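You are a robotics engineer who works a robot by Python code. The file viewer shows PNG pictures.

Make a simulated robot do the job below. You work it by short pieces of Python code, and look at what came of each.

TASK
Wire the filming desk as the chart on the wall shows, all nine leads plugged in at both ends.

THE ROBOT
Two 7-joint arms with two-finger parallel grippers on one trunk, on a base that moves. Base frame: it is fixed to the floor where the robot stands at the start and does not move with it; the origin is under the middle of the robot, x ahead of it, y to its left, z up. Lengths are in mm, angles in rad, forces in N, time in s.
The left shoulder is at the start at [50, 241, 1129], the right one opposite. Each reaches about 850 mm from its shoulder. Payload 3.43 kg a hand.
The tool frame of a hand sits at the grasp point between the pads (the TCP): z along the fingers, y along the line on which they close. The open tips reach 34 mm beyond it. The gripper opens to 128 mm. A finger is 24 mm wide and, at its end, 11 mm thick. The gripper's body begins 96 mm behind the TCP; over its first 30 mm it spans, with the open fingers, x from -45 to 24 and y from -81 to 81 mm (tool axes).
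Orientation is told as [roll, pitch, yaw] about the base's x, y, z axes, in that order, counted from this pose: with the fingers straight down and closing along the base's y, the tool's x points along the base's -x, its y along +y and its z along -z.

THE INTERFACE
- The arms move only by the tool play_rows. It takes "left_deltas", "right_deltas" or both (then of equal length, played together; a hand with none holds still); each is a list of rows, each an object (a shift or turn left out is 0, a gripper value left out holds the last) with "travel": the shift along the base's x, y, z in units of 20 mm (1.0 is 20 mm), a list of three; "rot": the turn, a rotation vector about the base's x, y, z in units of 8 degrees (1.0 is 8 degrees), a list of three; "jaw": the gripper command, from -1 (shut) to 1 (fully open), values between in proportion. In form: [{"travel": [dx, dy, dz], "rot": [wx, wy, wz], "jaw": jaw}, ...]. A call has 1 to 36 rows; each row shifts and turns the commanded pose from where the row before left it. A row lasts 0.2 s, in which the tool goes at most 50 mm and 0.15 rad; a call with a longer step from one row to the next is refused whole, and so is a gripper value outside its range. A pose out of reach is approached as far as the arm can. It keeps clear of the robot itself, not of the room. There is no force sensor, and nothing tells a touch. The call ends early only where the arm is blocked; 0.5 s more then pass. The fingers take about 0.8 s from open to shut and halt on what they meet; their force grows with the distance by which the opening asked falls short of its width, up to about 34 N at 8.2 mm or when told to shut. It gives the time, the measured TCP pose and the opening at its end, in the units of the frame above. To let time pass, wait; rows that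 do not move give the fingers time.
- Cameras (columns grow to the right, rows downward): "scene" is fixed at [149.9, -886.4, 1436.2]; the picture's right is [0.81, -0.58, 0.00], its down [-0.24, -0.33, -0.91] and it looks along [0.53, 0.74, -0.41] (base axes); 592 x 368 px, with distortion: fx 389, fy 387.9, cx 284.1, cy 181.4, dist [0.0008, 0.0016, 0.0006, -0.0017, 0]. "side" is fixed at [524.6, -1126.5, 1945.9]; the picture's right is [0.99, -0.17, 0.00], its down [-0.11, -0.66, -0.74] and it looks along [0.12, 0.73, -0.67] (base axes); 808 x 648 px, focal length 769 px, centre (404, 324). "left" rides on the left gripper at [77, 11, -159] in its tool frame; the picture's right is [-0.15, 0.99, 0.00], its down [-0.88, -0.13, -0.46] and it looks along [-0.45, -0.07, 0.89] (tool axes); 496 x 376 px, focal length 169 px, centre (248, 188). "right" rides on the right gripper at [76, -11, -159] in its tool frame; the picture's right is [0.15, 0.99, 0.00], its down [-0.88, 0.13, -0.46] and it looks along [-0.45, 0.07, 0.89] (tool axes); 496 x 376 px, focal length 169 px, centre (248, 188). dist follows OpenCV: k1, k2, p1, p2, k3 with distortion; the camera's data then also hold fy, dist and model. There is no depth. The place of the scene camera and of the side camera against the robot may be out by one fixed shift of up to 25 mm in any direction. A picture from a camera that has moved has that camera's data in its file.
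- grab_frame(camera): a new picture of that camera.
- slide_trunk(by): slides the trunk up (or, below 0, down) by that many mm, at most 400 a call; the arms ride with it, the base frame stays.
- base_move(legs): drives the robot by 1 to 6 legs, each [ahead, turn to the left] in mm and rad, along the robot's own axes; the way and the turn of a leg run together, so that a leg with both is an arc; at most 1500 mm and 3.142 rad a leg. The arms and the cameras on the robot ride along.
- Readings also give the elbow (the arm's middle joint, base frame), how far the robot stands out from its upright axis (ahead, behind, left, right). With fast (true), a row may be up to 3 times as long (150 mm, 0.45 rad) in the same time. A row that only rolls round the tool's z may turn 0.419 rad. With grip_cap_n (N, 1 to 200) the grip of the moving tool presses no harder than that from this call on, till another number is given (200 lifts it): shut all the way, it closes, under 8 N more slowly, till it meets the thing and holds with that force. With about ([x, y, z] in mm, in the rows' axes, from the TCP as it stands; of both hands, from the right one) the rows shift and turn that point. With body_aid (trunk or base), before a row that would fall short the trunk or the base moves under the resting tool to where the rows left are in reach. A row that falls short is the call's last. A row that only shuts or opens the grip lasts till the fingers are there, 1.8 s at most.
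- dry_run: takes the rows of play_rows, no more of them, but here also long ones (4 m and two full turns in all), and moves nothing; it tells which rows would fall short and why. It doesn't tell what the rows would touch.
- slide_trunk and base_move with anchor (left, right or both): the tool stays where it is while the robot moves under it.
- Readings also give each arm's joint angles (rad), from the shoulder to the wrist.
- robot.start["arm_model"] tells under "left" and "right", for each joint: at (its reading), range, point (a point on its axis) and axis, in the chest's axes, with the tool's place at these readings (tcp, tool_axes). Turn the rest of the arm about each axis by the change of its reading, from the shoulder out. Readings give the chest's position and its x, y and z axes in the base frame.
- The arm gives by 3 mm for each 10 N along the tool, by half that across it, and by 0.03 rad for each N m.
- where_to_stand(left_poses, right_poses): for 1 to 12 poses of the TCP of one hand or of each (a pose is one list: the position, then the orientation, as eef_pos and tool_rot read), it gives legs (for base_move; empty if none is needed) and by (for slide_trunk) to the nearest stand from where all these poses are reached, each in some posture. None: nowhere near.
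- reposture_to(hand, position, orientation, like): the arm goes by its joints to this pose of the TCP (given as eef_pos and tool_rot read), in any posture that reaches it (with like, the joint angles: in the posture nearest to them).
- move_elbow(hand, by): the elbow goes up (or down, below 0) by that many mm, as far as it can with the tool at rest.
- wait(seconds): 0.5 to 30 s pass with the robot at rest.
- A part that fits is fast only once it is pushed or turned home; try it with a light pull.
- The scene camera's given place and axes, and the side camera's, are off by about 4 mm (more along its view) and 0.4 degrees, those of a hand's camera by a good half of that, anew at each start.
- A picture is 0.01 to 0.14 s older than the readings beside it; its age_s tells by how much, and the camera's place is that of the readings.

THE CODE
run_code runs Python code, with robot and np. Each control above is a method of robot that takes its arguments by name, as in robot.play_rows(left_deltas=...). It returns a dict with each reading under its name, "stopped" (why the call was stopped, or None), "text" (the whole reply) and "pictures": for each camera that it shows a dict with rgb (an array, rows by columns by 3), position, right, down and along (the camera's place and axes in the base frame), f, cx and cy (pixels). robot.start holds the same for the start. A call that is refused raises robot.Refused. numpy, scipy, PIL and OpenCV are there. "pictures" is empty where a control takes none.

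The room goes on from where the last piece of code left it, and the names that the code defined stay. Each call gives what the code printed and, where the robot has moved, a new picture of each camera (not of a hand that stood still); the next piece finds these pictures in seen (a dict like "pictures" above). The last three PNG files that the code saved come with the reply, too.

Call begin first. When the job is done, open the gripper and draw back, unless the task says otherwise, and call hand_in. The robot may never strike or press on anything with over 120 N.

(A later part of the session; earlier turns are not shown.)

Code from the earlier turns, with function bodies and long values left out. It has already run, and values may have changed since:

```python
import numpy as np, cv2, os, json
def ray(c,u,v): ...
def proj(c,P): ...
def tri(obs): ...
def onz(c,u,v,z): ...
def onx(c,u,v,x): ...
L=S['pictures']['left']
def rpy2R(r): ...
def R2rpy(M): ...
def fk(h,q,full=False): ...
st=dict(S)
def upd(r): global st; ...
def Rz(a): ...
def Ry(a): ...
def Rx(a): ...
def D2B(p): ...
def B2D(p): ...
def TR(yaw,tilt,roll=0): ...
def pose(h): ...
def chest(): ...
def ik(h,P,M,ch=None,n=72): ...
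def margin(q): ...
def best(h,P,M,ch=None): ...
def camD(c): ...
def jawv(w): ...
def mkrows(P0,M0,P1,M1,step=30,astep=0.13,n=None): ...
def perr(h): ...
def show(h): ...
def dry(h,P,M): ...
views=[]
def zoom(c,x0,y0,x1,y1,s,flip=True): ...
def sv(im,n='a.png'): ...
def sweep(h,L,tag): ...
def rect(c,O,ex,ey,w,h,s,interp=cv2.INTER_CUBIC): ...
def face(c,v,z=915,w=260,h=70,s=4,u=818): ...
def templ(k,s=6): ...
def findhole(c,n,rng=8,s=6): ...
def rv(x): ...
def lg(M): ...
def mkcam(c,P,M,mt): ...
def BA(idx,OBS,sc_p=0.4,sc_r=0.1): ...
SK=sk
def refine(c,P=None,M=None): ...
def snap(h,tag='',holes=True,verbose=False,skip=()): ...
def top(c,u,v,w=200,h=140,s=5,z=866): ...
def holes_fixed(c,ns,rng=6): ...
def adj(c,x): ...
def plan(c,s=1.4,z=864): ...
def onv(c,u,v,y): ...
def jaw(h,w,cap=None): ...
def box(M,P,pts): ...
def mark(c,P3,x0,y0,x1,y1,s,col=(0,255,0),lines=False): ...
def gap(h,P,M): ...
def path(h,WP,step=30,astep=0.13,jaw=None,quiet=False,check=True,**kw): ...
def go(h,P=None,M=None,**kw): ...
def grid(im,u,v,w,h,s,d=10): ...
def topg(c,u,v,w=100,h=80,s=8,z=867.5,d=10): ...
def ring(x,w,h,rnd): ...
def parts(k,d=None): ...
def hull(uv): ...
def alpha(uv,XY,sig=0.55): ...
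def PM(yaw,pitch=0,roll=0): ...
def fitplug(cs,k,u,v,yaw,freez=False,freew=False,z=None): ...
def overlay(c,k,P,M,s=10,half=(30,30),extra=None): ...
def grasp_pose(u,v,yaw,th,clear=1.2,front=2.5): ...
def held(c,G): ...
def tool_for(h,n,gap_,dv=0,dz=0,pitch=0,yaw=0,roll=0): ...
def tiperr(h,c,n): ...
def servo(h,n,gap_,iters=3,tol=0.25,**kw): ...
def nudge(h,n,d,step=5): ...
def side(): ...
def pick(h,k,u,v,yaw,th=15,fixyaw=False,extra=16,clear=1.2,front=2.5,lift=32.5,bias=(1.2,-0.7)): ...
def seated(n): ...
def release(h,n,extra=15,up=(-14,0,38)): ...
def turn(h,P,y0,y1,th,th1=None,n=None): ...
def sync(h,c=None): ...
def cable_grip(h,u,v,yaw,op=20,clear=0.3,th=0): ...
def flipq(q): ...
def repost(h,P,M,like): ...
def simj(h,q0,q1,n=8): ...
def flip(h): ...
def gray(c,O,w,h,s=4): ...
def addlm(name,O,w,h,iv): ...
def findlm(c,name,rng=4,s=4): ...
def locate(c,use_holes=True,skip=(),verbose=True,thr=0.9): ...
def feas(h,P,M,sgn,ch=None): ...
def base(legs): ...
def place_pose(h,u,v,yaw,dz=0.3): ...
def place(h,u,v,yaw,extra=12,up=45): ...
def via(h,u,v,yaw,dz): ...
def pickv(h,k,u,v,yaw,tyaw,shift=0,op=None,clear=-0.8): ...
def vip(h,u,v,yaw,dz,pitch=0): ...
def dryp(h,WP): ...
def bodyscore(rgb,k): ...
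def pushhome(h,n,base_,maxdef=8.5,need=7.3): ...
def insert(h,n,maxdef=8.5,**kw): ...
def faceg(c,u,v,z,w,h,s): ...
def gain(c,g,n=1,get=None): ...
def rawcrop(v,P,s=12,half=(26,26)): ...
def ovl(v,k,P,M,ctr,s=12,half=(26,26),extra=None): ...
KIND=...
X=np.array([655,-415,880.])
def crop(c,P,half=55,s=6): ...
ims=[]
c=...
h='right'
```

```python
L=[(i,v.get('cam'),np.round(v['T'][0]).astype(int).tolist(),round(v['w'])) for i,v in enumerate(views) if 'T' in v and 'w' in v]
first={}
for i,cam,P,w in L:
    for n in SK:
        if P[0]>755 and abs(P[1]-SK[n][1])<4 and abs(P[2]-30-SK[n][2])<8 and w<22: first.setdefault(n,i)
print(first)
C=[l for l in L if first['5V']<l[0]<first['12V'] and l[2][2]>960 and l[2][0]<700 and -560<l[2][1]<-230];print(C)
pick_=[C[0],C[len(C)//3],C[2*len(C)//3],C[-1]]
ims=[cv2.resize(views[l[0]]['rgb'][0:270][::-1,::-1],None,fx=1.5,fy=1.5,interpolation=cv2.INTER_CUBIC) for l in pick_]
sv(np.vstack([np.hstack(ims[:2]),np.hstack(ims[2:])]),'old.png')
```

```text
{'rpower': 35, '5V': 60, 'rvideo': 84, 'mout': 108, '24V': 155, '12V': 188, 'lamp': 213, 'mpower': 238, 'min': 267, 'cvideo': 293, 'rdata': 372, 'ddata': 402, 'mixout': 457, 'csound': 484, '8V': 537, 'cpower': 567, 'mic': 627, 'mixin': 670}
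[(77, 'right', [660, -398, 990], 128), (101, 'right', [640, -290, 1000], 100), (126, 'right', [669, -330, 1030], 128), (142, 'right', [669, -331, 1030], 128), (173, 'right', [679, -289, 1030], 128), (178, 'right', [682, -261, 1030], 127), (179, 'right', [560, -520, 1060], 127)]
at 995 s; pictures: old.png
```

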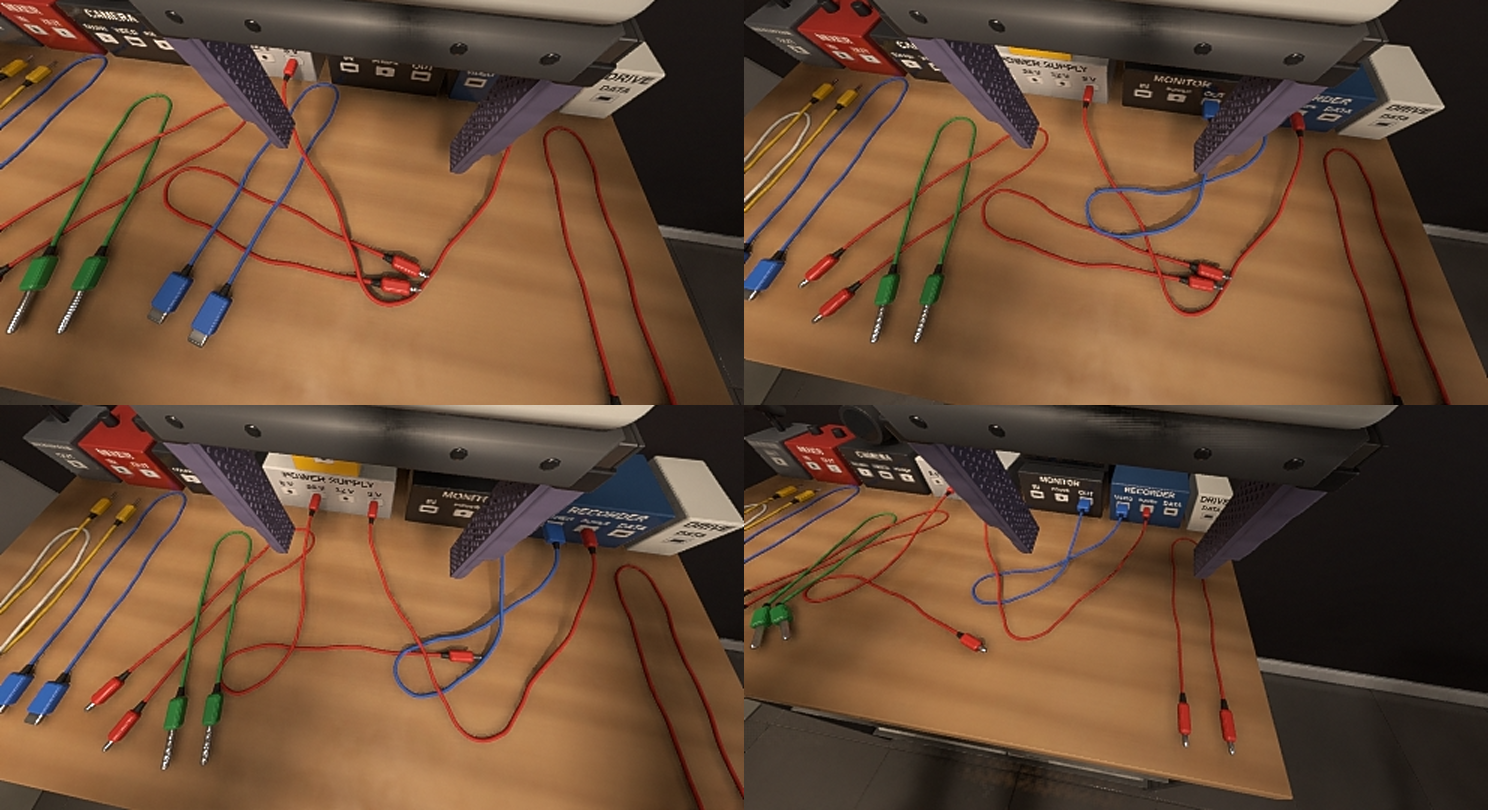

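```python
upd(robot.wait(seconds=4))
s_=gain(side(),1.25,4,side);T=[]
for n in SK:
    im=overlay(s_,KIND.get(n,'B'),*seated(n),s=6,half=(18,15));cv2.putText(im,n,(3,16),0,0.55,(255,255,255),2);T.append(im)
sv(np.vstack([np.hstack(T[i:i+6]) for i in range(0,18,6)]),'all.png')
print(st['left_gripper_width'],st['right_gripper_width'],pose('left')[0],pose('right')[0])
```

```text
127.4 127.9 [ 519.99   38.75 1088.9 ] [ 512.48 -560.05 1079.8 ]
at 999 s; pictures: scene, side, all.png
```

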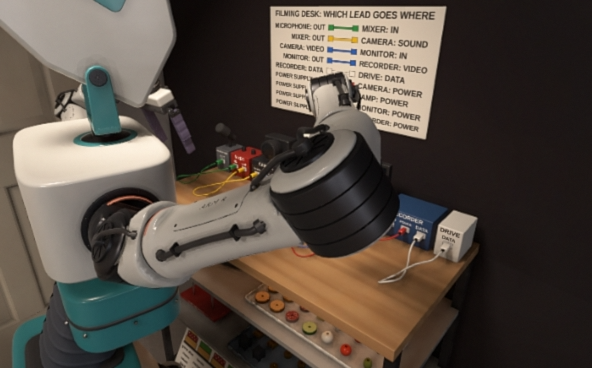

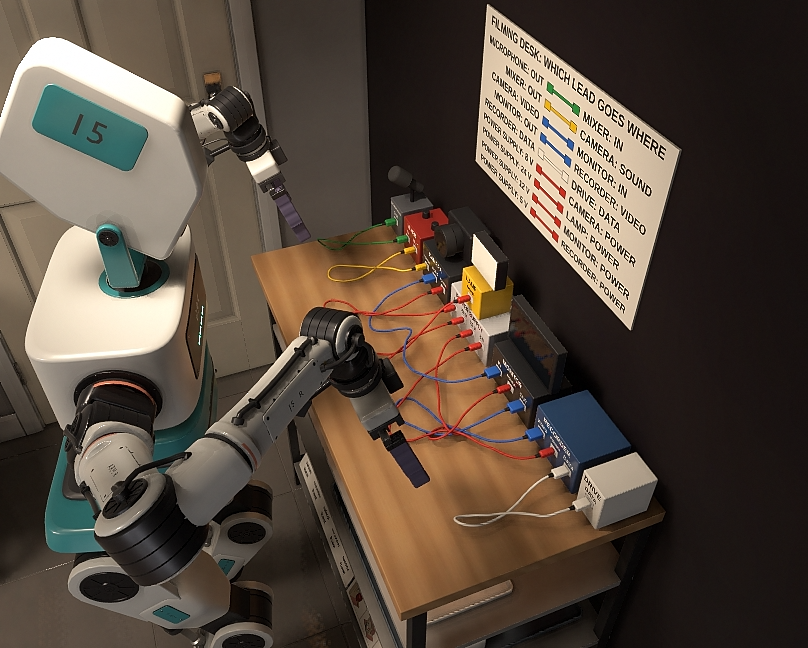

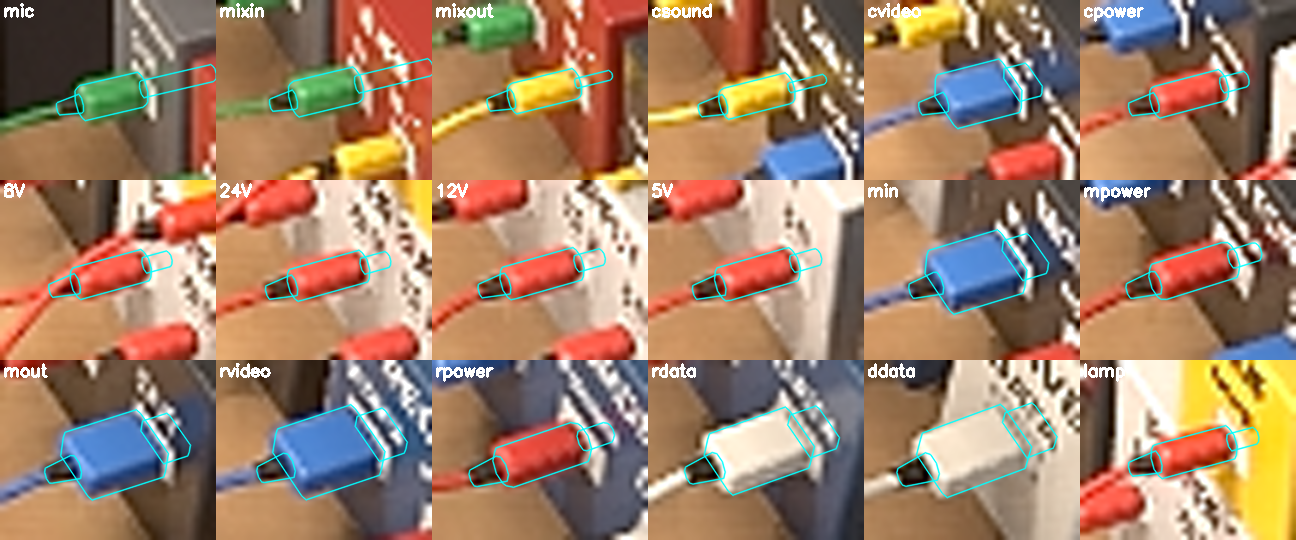

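Request:
hand_in()

```text
Handed in.
```

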